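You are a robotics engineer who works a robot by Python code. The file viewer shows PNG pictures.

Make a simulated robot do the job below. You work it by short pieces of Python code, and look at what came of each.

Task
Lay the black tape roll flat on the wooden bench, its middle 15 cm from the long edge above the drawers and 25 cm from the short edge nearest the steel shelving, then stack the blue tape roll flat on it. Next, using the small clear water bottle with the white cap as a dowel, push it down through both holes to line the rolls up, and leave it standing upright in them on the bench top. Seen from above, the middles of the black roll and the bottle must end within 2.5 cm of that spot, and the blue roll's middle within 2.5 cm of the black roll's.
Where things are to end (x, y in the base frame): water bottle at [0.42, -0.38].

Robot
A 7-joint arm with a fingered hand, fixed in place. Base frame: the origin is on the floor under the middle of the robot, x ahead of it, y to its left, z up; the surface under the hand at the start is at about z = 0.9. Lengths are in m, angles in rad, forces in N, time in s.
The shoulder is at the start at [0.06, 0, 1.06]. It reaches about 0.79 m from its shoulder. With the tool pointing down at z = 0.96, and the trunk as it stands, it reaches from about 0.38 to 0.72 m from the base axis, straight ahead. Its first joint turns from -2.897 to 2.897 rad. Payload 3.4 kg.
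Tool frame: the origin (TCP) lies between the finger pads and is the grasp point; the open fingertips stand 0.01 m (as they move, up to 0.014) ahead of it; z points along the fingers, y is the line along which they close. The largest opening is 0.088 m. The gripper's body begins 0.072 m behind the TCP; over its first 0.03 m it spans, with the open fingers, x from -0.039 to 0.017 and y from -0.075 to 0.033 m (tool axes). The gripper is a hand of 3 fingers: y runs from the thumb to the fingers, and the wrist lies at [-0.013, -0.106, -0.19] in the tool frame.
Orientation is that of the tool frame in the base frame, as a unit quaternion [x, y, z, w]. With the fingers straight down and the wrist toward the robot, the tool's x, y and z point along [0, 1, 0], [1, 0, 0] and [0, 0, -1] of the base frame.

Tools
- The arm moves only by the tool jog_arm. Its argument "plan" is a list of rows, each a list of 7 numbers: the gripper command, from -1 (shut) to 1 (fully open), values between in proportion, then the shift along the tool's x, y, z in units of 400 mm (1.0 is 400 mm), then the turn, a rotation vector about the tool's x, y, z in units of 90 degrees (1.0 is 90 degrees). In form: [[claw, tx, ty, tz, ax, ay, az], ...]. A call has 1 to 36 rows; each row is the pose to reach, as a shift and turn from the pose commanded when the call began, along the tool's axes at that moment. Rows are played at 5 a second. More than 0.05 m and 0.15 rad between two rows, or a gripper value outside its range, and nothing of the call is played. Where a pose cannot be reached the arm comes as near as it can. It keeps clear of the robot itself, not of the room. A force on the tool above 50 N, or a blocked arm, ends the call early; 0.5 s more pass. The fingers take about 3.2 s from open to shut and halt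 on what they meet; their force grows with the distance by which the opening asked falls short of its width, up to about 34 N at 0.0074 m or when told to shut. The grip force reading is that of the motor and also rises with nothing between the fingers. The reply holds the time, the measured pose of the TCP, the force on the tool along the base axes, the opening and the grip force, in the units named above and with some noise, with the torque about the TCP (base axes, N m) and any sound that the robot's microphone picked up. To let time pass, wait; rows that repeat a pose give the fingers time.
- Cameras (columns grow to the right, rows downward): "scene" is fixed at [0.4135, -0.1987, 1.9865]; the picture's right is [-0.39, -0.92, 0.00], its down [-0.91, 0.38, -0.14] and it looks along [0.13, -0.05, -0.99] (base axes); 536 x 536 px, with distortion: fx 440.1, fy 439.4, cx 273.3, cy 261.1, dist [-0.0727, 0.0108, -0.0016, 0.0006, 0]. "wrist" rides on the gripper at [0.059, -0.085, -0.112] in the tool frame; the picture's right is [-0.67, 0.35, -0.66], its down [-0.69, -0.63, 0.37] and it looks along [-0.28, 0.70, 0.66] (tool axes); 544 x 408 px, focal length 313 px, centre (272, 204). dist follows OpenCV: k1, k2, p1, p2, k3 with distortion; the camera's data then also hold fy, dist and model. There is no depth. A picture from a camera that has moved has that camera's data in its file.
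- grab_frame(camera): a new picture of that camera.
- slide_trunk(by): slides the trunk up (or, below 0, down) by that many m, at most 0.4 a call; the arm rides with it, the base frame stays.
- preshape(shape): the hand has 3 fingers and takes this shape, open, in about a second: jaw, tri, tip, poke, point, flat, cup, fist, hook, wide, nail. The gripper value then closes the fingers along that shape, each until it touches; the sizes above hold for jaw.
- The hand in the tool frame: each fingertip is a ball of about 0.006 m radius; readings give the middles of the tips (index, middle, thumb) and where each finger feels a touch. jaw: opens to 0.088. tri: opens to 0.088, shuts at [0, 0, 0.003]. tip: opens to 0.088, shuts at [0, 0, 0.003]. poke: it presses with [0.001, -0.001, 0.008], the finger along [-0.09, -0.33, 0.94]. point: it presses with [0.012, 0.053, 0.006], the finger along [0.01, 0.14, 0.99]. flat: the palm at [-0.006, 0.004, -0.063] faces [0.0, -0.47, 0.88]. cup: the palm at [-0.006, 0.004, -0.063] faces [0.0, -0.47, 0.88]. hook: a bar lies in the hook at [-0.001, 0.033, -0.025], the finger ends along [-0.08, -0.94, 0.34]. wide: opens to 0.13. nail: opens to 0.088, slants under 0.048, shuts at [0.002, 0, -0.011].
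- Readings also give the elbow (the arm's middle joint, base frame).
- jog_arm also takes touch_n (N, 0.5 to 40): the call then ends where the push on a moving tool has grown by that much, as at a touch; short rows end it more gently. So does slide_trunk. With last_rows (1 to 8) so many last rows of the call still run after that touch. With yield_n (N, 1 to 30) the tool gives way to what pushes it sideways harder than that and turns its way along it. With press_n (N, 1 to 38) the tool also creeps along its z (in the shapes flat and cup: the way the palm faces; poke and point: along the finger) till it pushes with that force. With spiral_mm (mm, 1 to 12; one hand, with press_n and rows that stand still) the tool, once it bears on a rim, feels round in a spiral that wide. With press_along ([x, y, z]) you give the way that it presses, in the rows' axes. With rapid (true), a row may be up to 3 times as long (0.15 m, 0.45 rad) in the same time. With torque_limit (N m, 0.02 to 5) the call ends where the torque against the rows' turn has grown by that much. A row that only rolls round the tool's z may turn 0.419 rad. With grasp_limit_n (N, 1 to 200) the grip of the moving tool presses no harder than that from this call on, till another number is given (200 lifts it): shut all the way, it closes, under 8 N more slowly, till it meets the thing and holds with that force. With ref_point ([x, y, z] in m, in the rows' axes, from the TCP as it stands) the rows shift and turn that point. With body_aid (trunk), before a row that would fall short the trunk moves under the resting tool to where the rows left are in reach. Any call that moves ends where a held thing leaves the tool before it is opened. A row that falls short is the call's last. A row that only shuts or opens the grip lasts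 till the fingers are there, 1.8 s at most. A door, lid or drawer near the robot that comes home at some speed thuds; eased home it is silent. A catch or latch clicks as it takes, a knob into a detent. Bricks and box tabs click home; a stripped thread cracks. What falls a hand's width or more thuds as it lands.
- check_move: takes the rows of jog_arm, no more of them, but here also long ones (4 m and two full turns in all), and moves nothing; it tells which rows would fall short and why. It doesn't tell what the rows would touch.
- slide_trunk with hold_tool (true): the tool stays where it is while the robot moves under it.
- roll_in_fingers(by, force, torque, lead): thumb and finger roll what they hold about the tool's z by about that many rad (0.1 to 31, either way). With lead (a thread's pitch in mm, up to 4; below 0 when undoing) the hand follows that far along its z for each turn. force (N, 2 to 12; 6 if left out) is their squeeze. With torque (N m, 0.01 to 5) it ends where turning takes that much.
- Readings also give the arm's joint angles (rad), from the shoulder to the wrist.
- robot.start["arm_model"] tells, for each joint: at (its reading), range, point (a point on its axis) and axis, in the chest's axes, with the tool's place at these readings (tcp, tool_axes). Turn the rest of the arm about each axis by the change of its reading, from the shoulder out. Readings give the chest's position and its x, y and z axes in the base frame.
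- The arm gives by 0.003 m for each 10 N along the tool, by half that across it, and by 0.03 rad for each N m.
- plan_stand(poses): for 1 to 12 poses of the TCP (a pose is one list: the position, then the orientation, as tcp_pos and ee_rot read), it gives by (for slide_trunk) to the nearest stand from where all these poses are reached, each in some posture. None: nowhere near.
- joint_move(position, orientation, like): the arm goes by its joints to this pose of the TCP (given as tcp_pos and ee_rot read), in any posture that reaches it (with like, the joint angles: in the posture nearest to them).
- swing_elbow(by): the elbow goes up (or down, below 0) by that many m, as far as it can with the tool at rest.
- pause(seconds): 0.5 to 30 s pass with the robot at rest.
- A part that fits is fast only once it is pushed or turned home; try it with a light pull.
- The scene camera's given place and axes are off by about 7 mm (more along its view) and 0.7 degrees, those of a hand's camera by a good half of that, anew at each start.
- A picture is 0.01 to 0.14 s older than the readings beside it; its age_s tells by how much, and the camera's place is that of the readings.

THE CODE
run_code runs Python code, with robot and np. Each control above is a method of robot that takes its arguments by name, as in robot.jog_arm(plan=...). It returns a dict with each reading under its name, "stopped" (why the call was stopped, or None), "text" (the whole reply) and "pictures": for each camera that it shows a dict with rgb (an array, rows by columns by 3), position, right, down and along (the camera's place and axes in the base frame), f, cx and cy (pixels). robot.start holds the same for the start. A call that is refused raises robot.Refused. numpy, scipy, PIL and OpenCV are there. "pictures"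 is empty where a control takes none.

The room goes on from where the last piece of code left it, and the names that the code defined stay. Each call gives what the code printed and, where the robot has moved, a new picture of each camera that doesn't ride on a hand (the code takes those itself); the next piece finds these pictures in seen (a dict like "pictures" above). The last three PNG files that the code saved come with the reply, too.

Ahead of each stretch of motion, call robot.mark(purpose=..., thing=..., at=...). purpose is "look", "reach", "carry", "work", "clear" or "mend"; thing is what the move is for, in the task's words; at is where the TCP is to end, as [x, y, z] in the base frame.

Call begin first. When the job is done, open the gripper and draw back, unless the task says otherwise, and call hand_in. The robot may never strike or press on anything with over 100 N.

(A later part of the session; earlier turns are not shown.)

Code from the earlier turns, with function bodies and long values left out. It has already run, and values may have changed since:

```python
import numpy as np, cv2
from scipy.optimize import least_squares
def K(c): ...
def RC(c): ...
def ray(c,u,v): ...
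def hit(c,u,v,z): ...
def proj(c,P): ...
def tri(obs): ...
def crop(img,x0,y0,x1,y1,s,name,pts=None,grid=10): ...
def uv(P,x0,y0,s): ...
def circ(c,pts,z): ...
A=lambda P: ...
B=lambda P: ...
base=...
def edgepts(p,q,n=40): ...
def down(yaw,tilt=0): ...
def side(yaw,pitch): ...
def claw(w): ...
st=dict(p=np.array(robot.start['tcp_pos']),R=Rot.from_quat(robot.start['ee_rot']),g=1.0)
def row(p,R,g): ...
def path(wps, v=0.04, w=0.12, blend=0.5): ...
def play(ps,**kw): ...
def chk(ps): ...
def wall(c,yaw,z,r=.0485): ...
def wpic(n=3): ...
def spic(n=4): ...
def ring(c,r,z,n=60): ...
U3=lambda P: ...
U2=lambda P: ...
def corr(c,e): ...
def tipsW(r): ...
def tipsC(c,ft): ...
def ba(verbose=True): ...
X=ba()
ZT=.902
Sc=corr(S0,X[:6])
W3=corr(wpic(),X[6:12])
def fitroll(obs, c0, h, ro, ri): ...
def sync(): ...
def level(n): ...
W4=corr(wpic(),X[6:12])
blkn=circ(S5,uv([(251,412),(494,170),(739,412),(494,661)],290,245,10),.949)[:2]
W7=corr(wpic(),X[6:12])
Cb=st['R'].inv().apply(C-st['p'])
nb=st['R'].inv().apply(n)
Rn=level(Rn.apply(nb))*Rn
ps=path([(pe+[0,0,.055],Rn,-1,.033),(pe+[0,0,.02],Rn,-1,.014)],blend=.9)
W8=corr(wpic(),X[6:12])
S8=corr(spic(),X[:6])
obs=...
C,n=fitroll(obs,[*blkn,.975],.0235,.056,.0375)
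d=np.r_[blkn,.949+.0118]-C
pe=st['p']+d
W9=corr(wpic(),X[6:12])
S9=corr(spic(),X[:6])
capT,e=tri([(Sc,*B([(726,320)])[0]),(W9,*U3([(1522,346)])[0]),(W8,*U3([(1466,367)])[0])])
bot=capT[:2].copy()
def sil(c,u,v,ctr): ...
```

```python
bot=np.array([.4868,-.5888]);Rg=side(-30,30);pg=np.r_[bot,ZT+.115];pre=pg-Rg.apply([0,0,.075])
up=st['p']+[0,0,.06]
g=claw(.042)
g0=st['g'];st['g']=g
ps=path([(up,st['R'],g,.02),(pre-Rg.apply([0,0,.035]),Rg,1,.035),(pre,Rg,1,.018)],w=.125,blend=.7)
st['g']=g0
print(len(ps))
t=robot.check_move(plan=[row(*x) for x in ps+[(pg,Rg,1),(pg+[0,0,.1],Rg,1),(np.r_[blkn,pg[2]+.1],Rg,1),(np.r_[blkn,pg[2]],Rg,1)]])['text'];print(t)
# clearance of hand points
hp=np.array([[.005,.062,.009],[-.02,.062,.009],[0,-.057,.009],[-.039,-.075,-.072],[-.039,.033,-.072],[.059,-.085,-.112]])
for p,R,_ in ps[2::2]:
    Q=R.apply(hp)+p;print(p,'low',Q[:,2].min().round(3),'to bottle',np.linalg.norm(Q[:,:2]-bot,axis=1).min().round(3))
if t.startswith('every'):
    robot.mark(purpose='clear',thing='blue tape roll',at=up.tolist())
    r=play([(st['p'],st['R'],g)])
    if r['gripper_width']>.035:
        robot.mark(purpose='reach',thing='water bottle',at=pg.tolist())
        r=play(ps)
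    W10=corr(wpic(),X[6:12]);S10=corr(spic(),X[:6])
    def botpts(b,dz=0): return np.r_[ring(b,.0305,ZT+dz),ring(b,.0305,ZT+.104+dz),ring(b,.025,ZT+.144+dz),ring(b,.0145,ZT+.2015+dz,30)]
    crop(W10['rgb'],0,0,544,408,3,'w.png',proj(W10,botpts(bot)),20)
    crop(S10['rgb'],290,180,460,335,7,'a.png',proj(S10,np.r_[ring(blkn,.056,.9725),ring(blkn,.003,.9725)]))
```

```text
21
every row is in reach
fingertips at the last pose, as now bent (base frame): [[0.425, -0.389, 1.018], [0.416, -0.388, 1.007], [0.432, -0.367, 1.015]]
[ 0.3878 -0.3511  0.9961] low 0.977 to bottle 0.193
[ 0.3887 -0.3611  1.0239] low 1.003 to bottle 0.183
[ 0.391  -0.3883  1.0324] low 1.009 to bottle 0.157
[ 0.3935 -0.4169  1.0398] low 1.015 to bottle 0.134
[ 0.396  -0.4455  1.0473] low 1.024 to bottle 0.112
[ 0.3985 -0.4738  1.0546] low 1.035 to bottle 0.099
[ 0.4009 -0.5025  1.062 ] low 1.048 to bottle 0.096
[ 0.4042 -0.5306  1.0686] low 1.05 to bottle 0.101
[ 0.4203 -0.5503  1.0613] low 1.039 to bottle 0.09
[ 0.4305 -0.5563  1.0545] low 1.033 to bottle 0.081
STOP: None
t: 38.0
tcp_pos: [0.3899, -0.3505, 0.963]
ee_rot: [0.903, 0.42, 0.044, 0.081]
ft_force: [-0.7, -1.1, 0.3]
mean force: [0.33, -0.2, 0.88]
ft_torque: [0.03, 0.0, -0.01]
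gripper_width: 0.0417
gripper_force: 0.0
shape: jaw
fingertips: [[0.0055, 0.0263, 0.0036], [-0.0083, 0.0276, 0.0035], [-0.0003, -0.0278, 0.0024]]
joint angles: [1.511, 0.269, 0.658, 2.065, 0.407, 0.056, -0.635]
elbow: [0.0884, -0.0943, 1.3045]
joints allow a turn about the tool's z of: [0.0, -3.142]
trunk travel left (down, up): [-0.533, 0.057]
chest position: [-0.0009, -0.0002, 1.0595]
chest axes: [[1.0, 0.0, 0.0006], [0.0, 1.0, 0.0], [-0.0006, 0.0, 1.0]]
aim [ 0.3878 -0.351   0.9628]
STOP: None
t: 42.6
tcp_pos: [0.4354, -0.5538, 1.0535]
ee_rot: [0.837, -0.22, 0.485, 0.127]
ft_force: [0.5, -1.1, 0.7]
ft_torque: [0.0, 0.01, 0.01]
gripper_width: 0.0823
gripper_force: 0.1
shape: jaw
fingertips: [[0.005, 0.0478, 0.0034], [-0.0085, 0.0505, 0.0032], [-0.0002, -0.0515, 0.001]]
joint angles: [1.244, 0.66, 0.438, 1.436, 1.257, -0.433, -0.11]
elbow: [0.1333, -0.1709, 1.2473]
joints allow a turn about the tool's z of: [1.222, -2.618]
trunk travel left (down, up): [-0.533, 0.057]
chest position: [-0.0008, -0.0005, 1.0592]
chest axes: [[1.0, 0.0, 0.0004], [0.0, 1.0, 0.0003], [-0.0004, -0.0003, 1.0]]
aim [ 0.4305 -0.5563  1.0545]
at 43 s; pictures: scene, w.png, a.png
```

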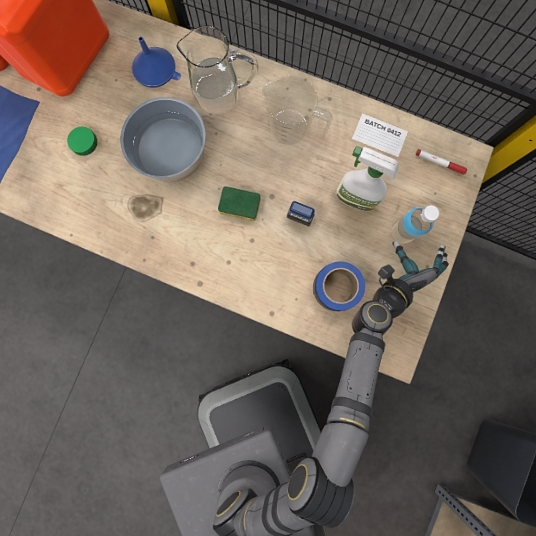

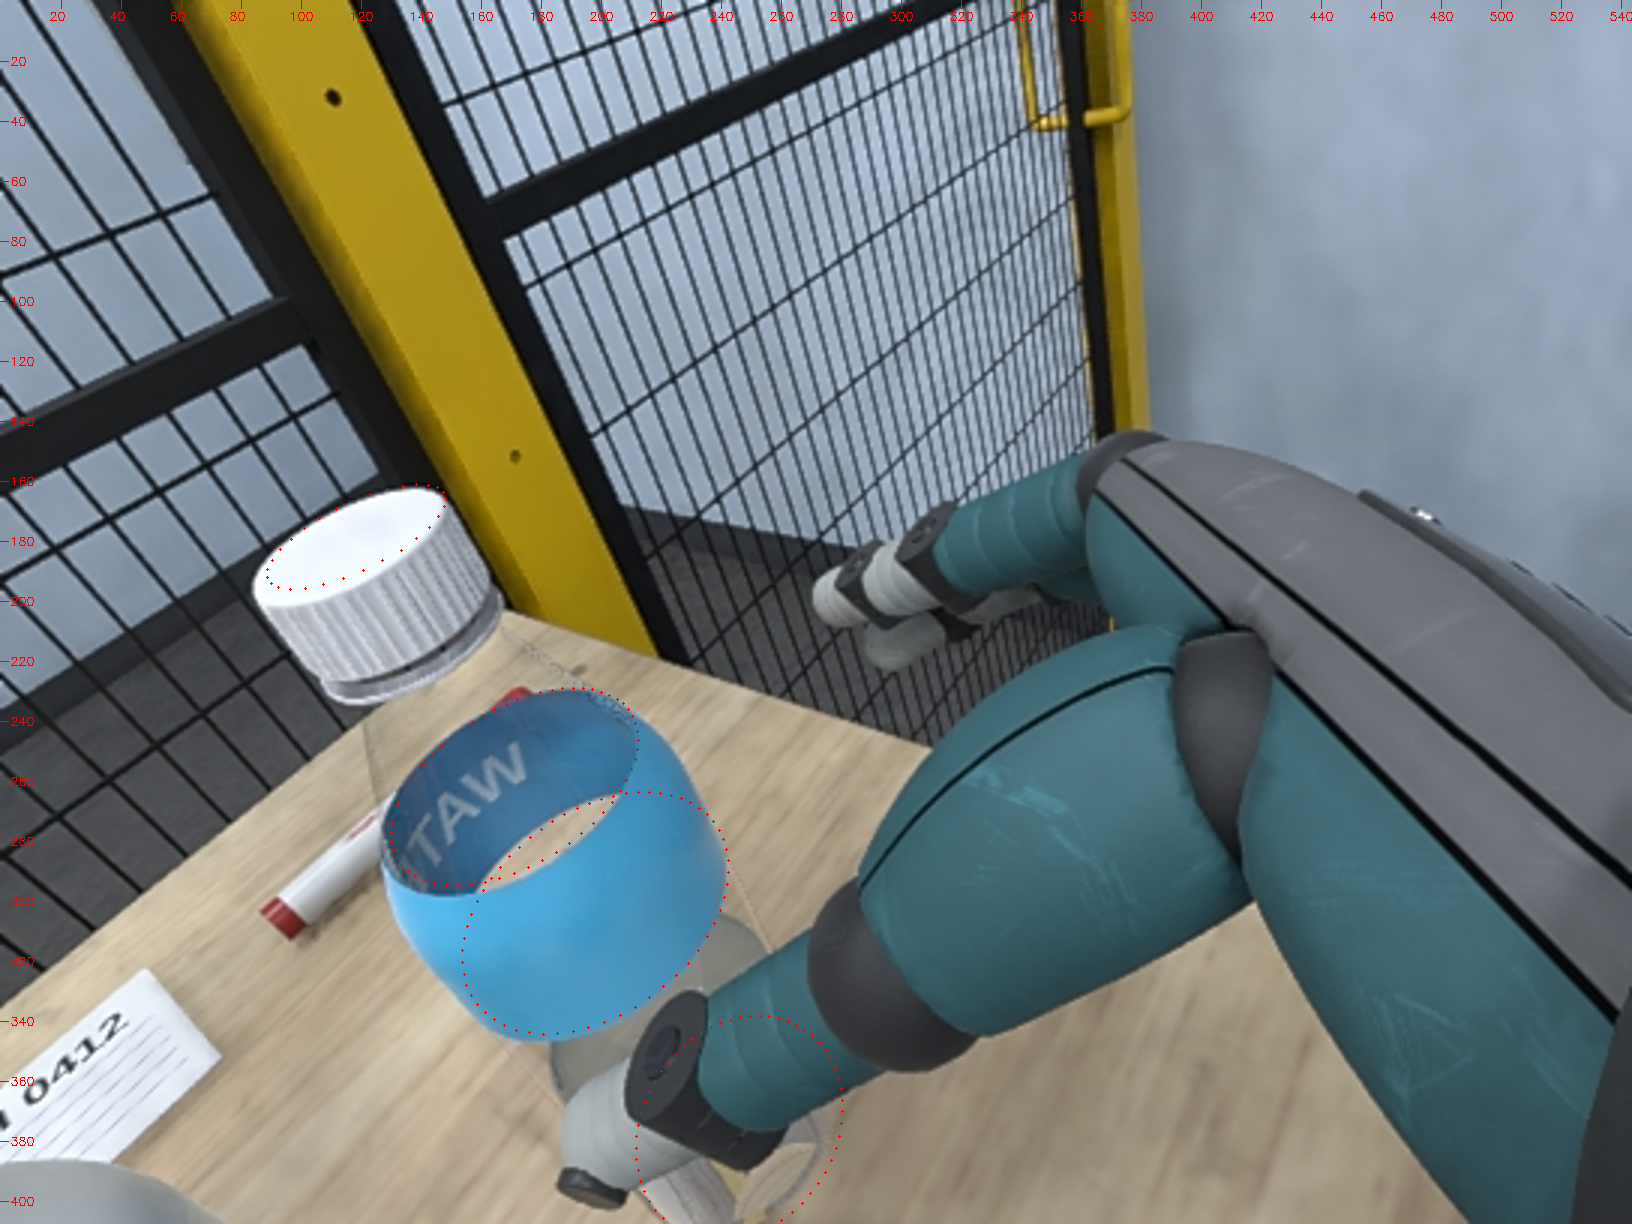

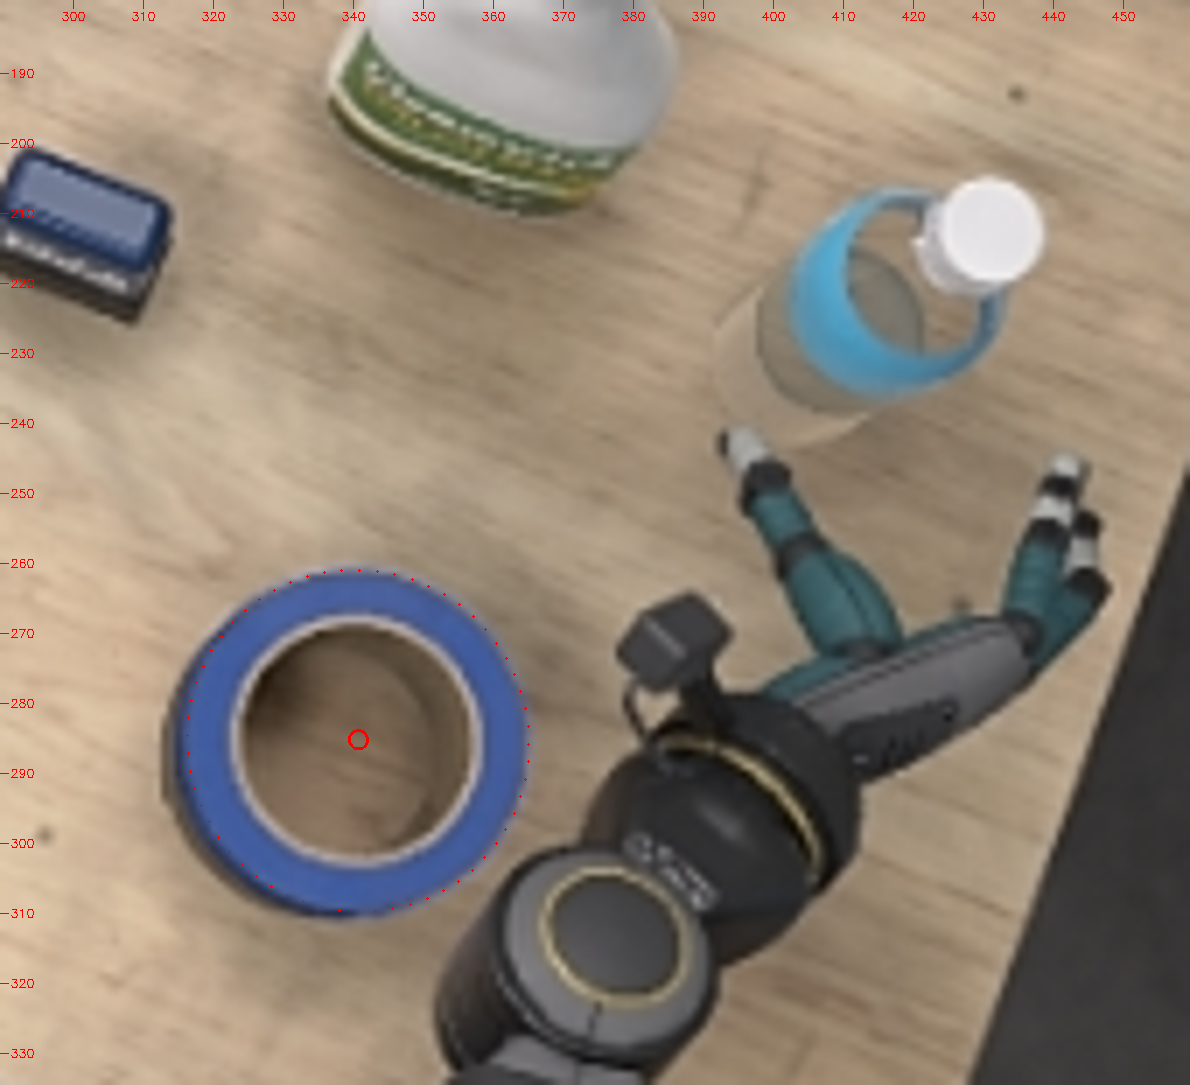

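```python
sync()
hole=circ(S10,uv([(240,742),(356,625),(473,742),(356,858)],290,180,7),.9725);print('hole',hole)
pg=np.r_[bot,ZT+.115]
robot.mark(purpose='reach',thing='water bottle',at=pg.tolist())
r=play(path([(pg-Rg.apply([0,0,.045]),Rg,1,.018),(pg,Rg,1,.015)],blend=.5))
if not r['stopped'] and np.linalg.norm(r['ft_force'])<4 and not r.get('touch'):
    r=play([(pg,Rg,-1)],grasp_limit_n=14)
W11=corr(wpic(),X[6:12]);S11=corr(spic(),X[:6])
crop(W11['rgb'],0,0,544,408,3,'w.png',proj(W11,botpts(bot)),20)
crop(S11['rgb'],340,170,460,290,9,'a.png',proj(S11,botpts(bot)))
```

```text
sync [ 0.4354 -0.5543  1.0544] [ 0.0048  0.0021 -0.0001] [ 0.0031 -0.0016  0.0078]
hole [ 0.4223 -0.3791  0.0382]
STOP: None
t: 44.7
tcp_pos: [0.4857, -0.5894, 1.0171]
ee_rot: [0.835, -0.224, 0.485, 0.129]
ft_force: [0.0, -0.1, -0.3]
ft_torque: [0.0, 0.0, 0.0]
gripper_width: 0.0823
gripper_force: 0.1
shape: jaw
fingertips: [[0.005, 0.0478, 0.0034], [-0.0085, 0.0505, 0.0032], [-0.0002, -0.0515, 0.001]]
joint angles: [1.119, 0.969, 0.428, 1.033, 1.388, -0.475, -0.328]
elbow: [0.175, -0.2013, 1.181]
joints allow a turn about the tool's z of: [0.524, -1.92]
trunk travel left (down, up): [-0.533, 0.057]
chest position: [-0.0006, -0.0006, 1.0592]
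chest axes: [[1.0, 0.0, 0.0003], [0.0, 1.0, 0.0004], [-0.0003, -0.0004, 1.0]]
aim [ 0.4868 -0.5888  1.017 ]
STOP: None
t: 46.7
tcp_pos: [0.4855, -0.5895, 1.0175]
ee_rot: [0.835, -0.224, 0.486, 0.13]
ft_force: [-0.1, 0.4, 0.1]
mean force: [-0.14, 0.01, 0.34]
ft_torque: [-0.03, -0.01, -0.01]
gripper_width: 0.0576
gripper_force: 14.5
shape: jaw
fingertips: [[0.0041, 0.0377, 0.0052], [-0.0087, 0.0355, 0.0029], [0.0014, -0.0295, 0.0032]]
touch: [[0.0049, 0.0338, 0.0042], [-0.0085, 0.0318, 0.004], [0.0012, -0.0263, 0.0018]]
joint angles: [1.119, 0.969, 0.428, 1.033, 1.386, -0.475, -0.326]
elbow: [0.1774, -0.2006, 1.1825]
joints allow a turn about the tool's z of: [0.524, -1.92]
trunk travel left (down, up): [-0.533, 0.057]
chest position: [-0.0006, -0.0005, 1.0592]
chest axes: [[1.0, 0.0, 0.0003], [0.0, 1.0, 0.0003], [-0.0003, -0.0003, 1.0]]
aim [ 0.4868 -0.5888  1.017 ]
at 47 s; pictures: scene, w.png, a.png
```

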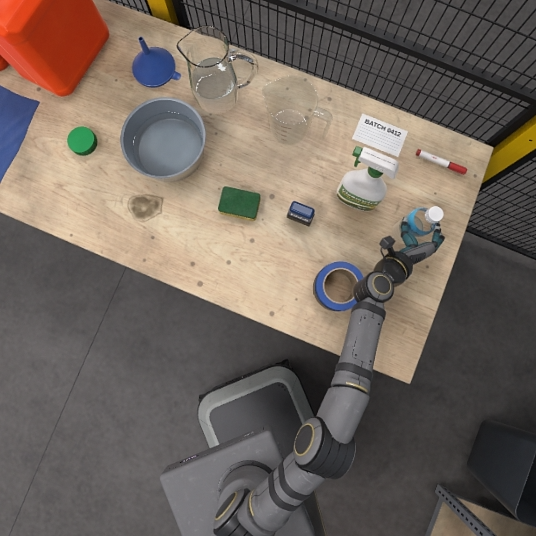

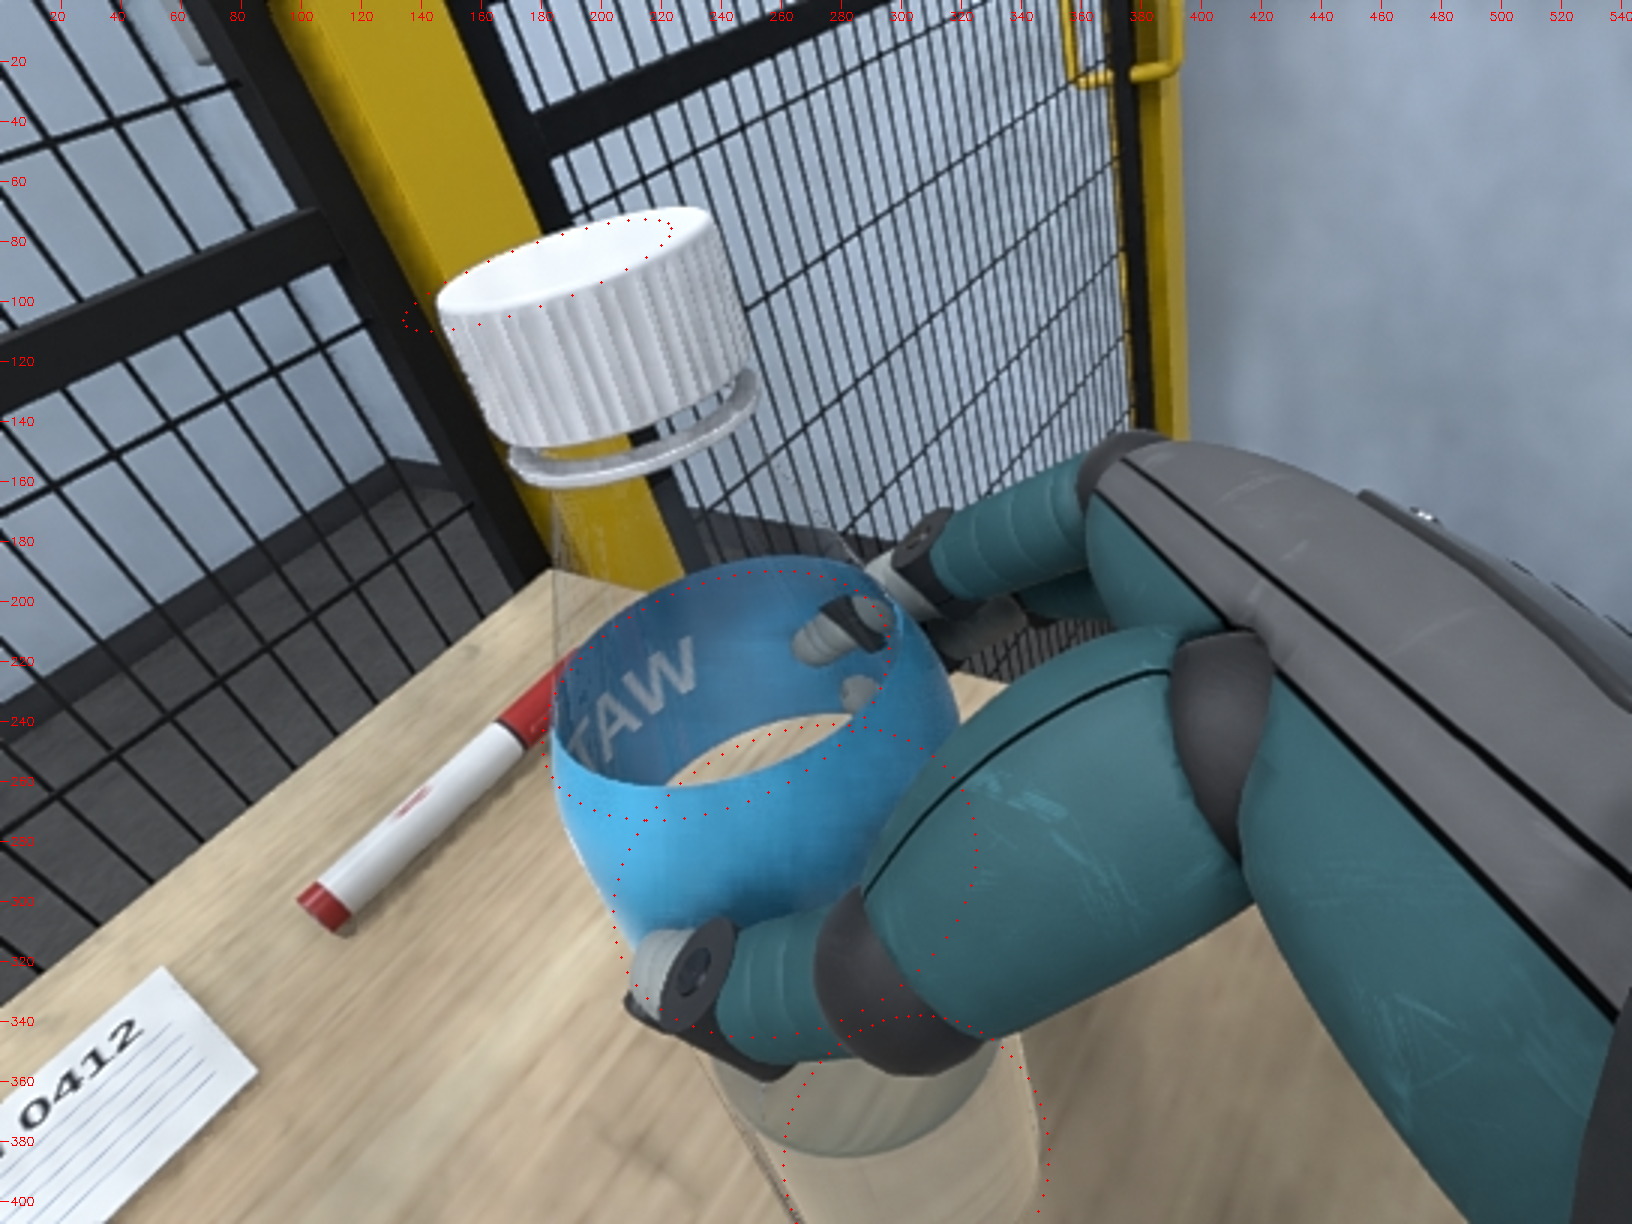

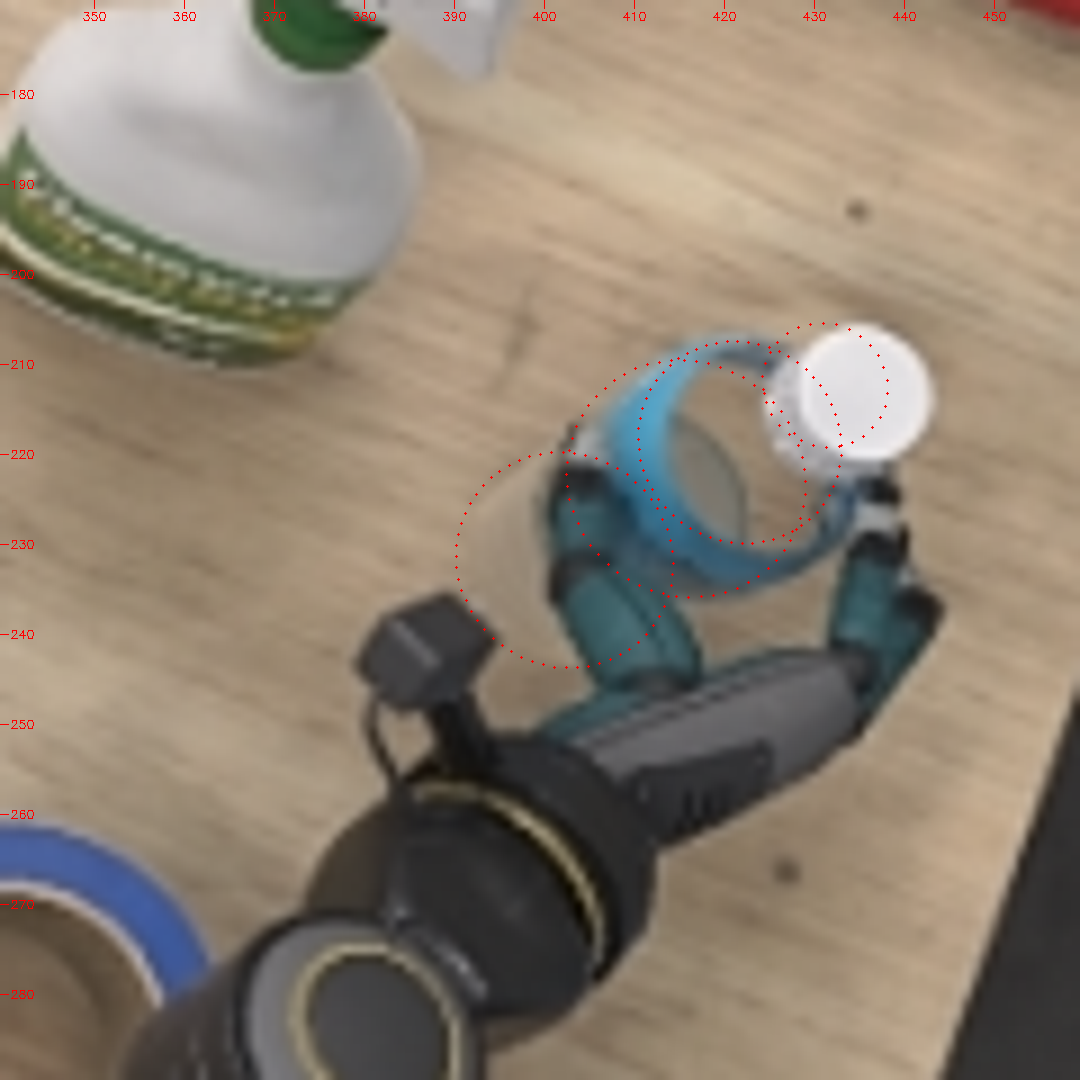

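```python
hc=hole[:2].copy();Rp=side(-25,30)
pe=np.r_[hc,pg[2]]
robot.mark(purpose='carry',thing='water bottle',at=(pe+[0,0,.092]).tolist())
ps=path([(pg+[0,0,.035],Rg,-1,.014),(pg+[-.022,.06,.10],side(-28.5,30),-1,.025),(pe+[0,0,.10],Rp,-1,.025),(pe+[0,0,.092],Rp,-1,.008)],blend=.9)
chk(ps)
r=play(ps)
W12=corr(wpic(),X[6:12]);S12=corr(spic(),X[:6])
crop(W12['rgb'],0,0,544,408,3,'w.png',proj(W12,botpts(hc,.092)),20)
crop(S12['rgb'],300,235,400,335,11,'a.png',proj(S12,botpts(hc,.092)[::2]))
```

```text
every row is in reach
fingertips at the last pose, as now bent (base frame): [[0.41, -0.417, 1.11], [0.403, -0.412, 1.099], [0.436, -0.354, 1.108]]
STOP: None
t: 50.5
tcp_pos: [0.4189, -0.38, 1.1085]
ee_rot: [0.845, -0.189, 0.488, 0.112]
ft_force: [0.4, -0.6, -1.6]
ft_torque: [0.0, 0.04, -0.02]
gripper_width: 0.0577
gripper_force: 14.4
shape: jaw
fingertips: [[0.004, 0.04, 0.0041], [-0.0087, 0.0355, 0.0029], [-0.0001, -0.03, 0.0027]]
touch: [[0.0054, 0.0319, -0.0114], [-0.0087, 0.0323, 0.0038], [-0.0008, -0.0252, 0.0016]]
joint angles: [1.258, 0.035, 0.569, 2.07, 1.388, -0.445, 0.044]
elbow: [0.0905, -0.0283, 1.3185]
joints allow a turn about the tool's z of: [4.887, -6.283]
trunk travel left (down, up): [-0.533, 0.057]
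chest position: [-0.0008, -0.0001, 1.0592]
chest axes: [[1.0, 0.0, 0.0004], [0.0, 1.0, -0.0001], [-0.0004, 0.0001, 1.0]]
aim [ 0.4223 -0.3791  1.109 ]
at 50 s; pictures: scene, w.png, a.png
```

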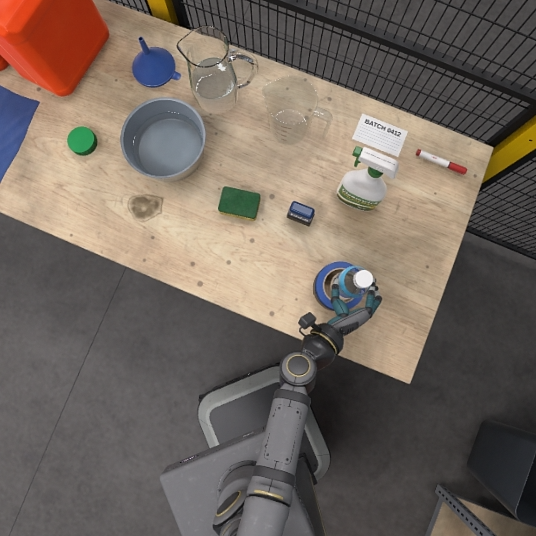

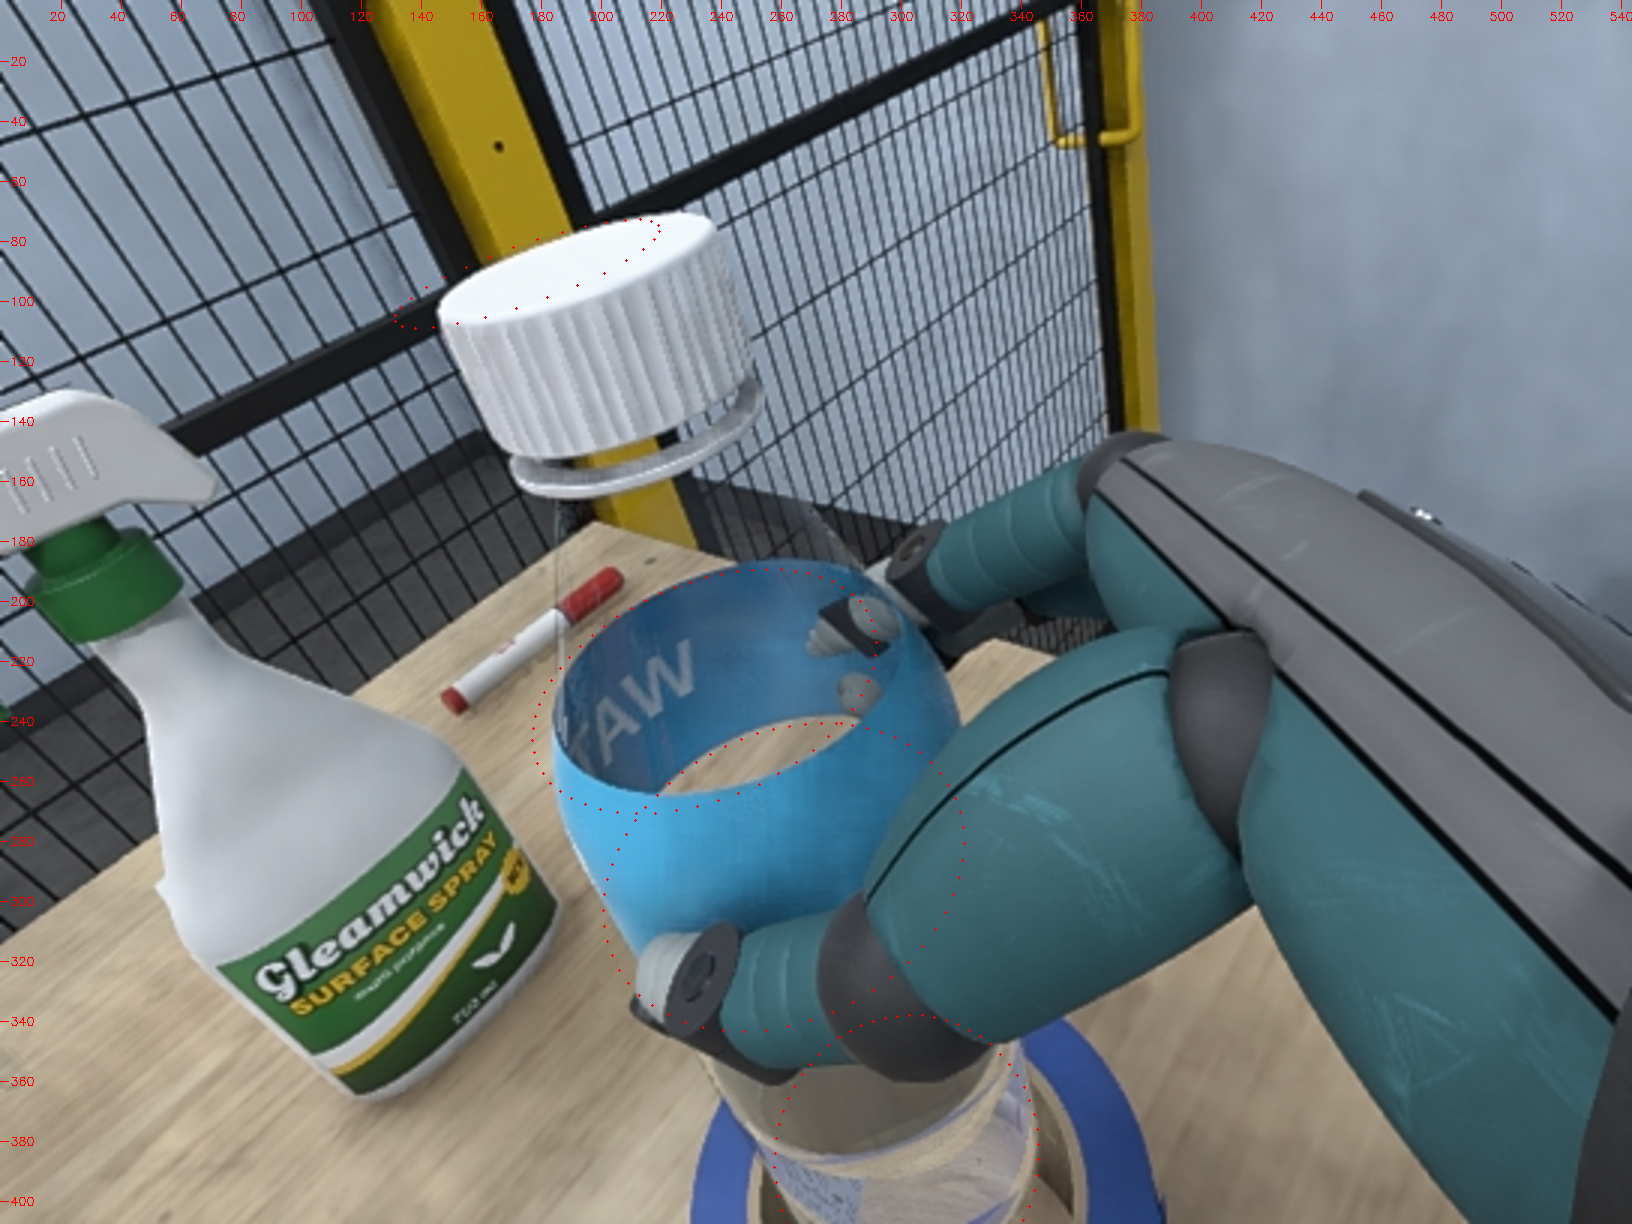

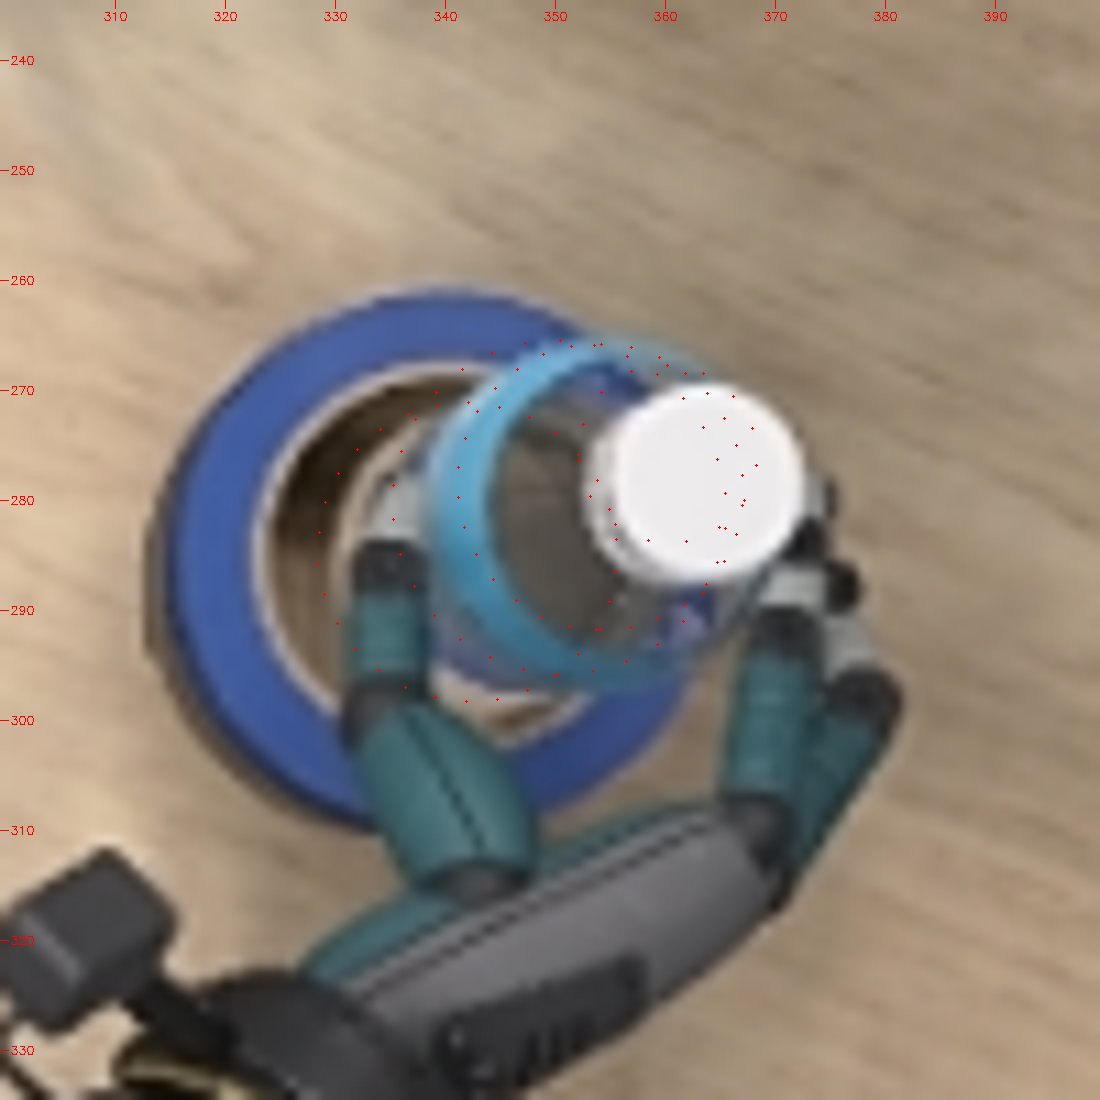

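```python
def fitbot(rings,pts,x0):
    def f(x):
        n=np.array([x[3],x[4],1]);n/=np.linalg.norm(n);res=[]
        for c,h,rad,P in rings:
            Cc=x[:3]+n*h
            for u,v in P:
                d=ray(c,u,v);o=c['position'];Q=o+d*((Cc-o)@n)/(d@n);res.append(np.linalg.norm(Q-Cc)-rad)
        for c,h,(u,v) in pts:
            res+=list(2*np.cross(ray(c,u,v),x[:3]+n*h-c['position']))
        return np.array(res)*1e3
    s=least_squares(f,x0,x_scale=.01);n=np.r_[s.x[3:],1];print('rms',np.sqrt(np.mean(s.fun**2)));return s.x[:3],n/np.linalg.norm(n)
Q=lambda P:uv(P,300,235,11)
Bb,n=fitbot([(S12,.003,.0303,Q([(333,545),(505,708),(400,425)])),(W12,.144,.0255,U3([(553,730),(670,797),(800,768),(905,640),(780,559),(620,620)])),(W12,.104,.0305,U3([(700,758),(830,715)]))],
 [(S12,.2015,Q([(709,481)])[0]),(W12,.2015,U3([(578,269)])[0])],[*hc,.994,0,0])
print(Bb,n,np.degrees(np.arccos(n[2])),Bb[:2]-hc)
print('hole by wrist',circ(W12,U3([(1060,1021),(1130,1095),(1160,1190),(722,1103),(691,1200)]),.9725))
from scipy.spatial.transform import Rotation
Pm=level(n).inv().apply(botpts([0,0],-ZT))+Bb
crop(W12['rgb'],140,40,420,408,4,'w.png',proj(W12,np.r_[Pm,ring(hc,.056,.9725),ring(hc,.038,.9725)]),20)
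```

```text
rms 1.2141038954210575
[ 0.421  -0.3815  0.9923] [-0.0196 -0.0095  0.9998] 1.246493404892645 [-0.0013 -0.0024]
hole by wrist [ 0.4243 -0.3775  0.0571]
at 50 s; pictures: w.png
```

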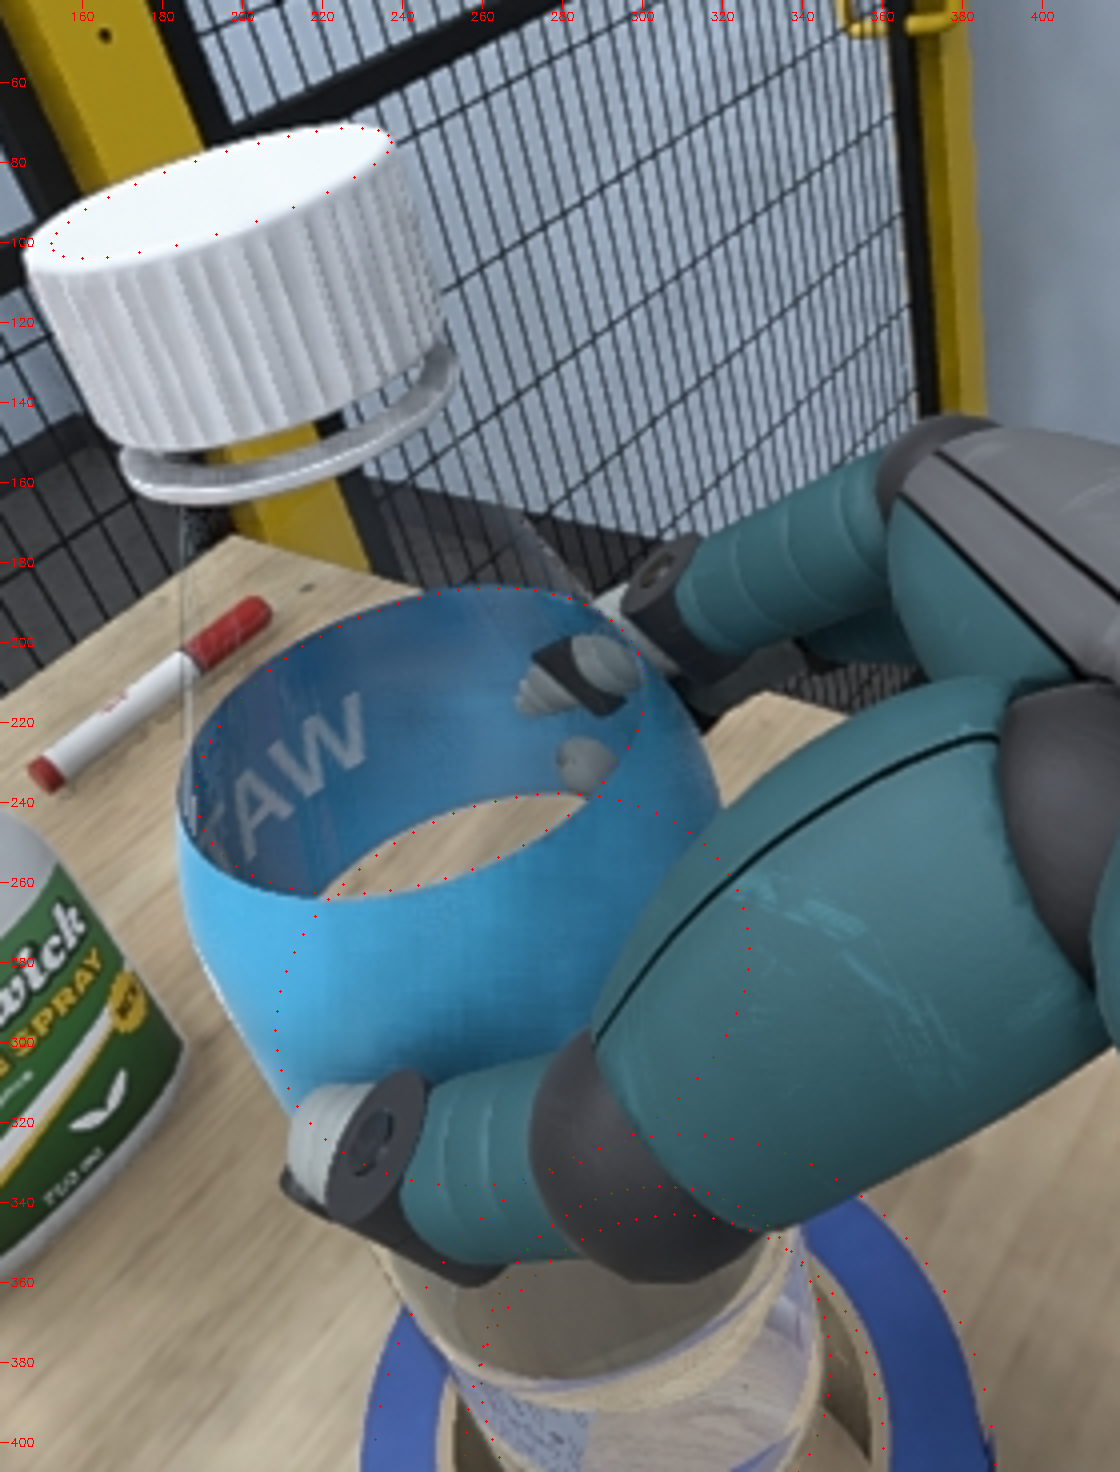

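```python
sync()
tgt=(hc+[.4243,-.3775])/2
Rl=level(n);Rn=Rl*st['R'];pe=np.r_[tgt,ZT]+Rl.apply(st['p']-Bb);print(pe)
ps=path([(pe+[0,0,.080],Rn,-1,.005),(pe+[0,0,.006],Rn,-1,.005),(pe+[0,0,-.004],Rn,-1,.003)],blend=.4)
chk(ps)
robot.mark(purpose='work',thing='water bottle',at=pe.tolist())
r=play(ps,touch_n=5)
W13=corr(wpic(),X[6:12]);S13=corr(spic(),X[:6])
crop(W13['rgb'],0,0,544,408,3,'w.png',proj(W13,botpts(tgt)),20)
crop(S13['rgb'],300,235,400,335,11,'a.png',proj(S13,np.r_[ring(tgt,.015,ZT+.2015),ring(hc,.056,.9725)]))
```

```text
sync [ 0.4196 -0.3794  1.1097] [-0.0027 -0.0003  0.0007] [-0.0043  0.0021 -0.0065]
[ 0.4241 -0.3751  1.0194]
every row is in reach
fingertips at the last pose, as now bent (base frame): [[0.414, -0.415, 1.016], [0.408, -0.408, 1.006], [0.44, -0.349, 1.013]]
STOP: stopped in row 22: the force on the tool changed by as much as was asked; the commanded pose now lies on the row's line, as far along as the tool got
t: 55.6
tcp_pos: [0.4267, -0.3741, 1.0183]
ee_rot: [0.847, -0.186, 0.484, 0.115]
ft_force: [-0.1, 0.7, 0.4]
ft_torque: [0.01, 0.01, -0.02]
gripper_width: 0.0564
gripper_force: 13.9
shape: jaw
fingertips: [[0.0042, 0.0389, 0.0053], [-0.0087, 0.0355, 0.0029], [0.0009, -0.0292, 0.0028]]
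touch: [[0.0052, 0.0344, 0.0044], [-0.0089, 0.0329, 0.0046], [0.0001, -0.0252, 0.0015]]
joint angles: [1.251, 0.283, 0.62, 2.159, 0.942, -0.682, 0.449]
elbow: [0.1089, -0.0889, 1.3004]
joints allow a turn about the tool's z of: [5.061, -6.283]
trunk travel left (down, up): [-0.533, 0.057]
chest position: [-0.0009, 0.0, 1.0593]
chest axes: [[1.0, 0.0, 0.0006], [0.0, 1.0, -0.0002], [-0.0006, 0.0002, 1.0]]
stopped in row 22: the force on the tool changed by as much as was asked; the commanded pose now lies on the row's line, as far along as the tool got
aim [ 0.4241 -0.3751  1.0154]
at 56 s; pictures: scene, w.png, a.png
```

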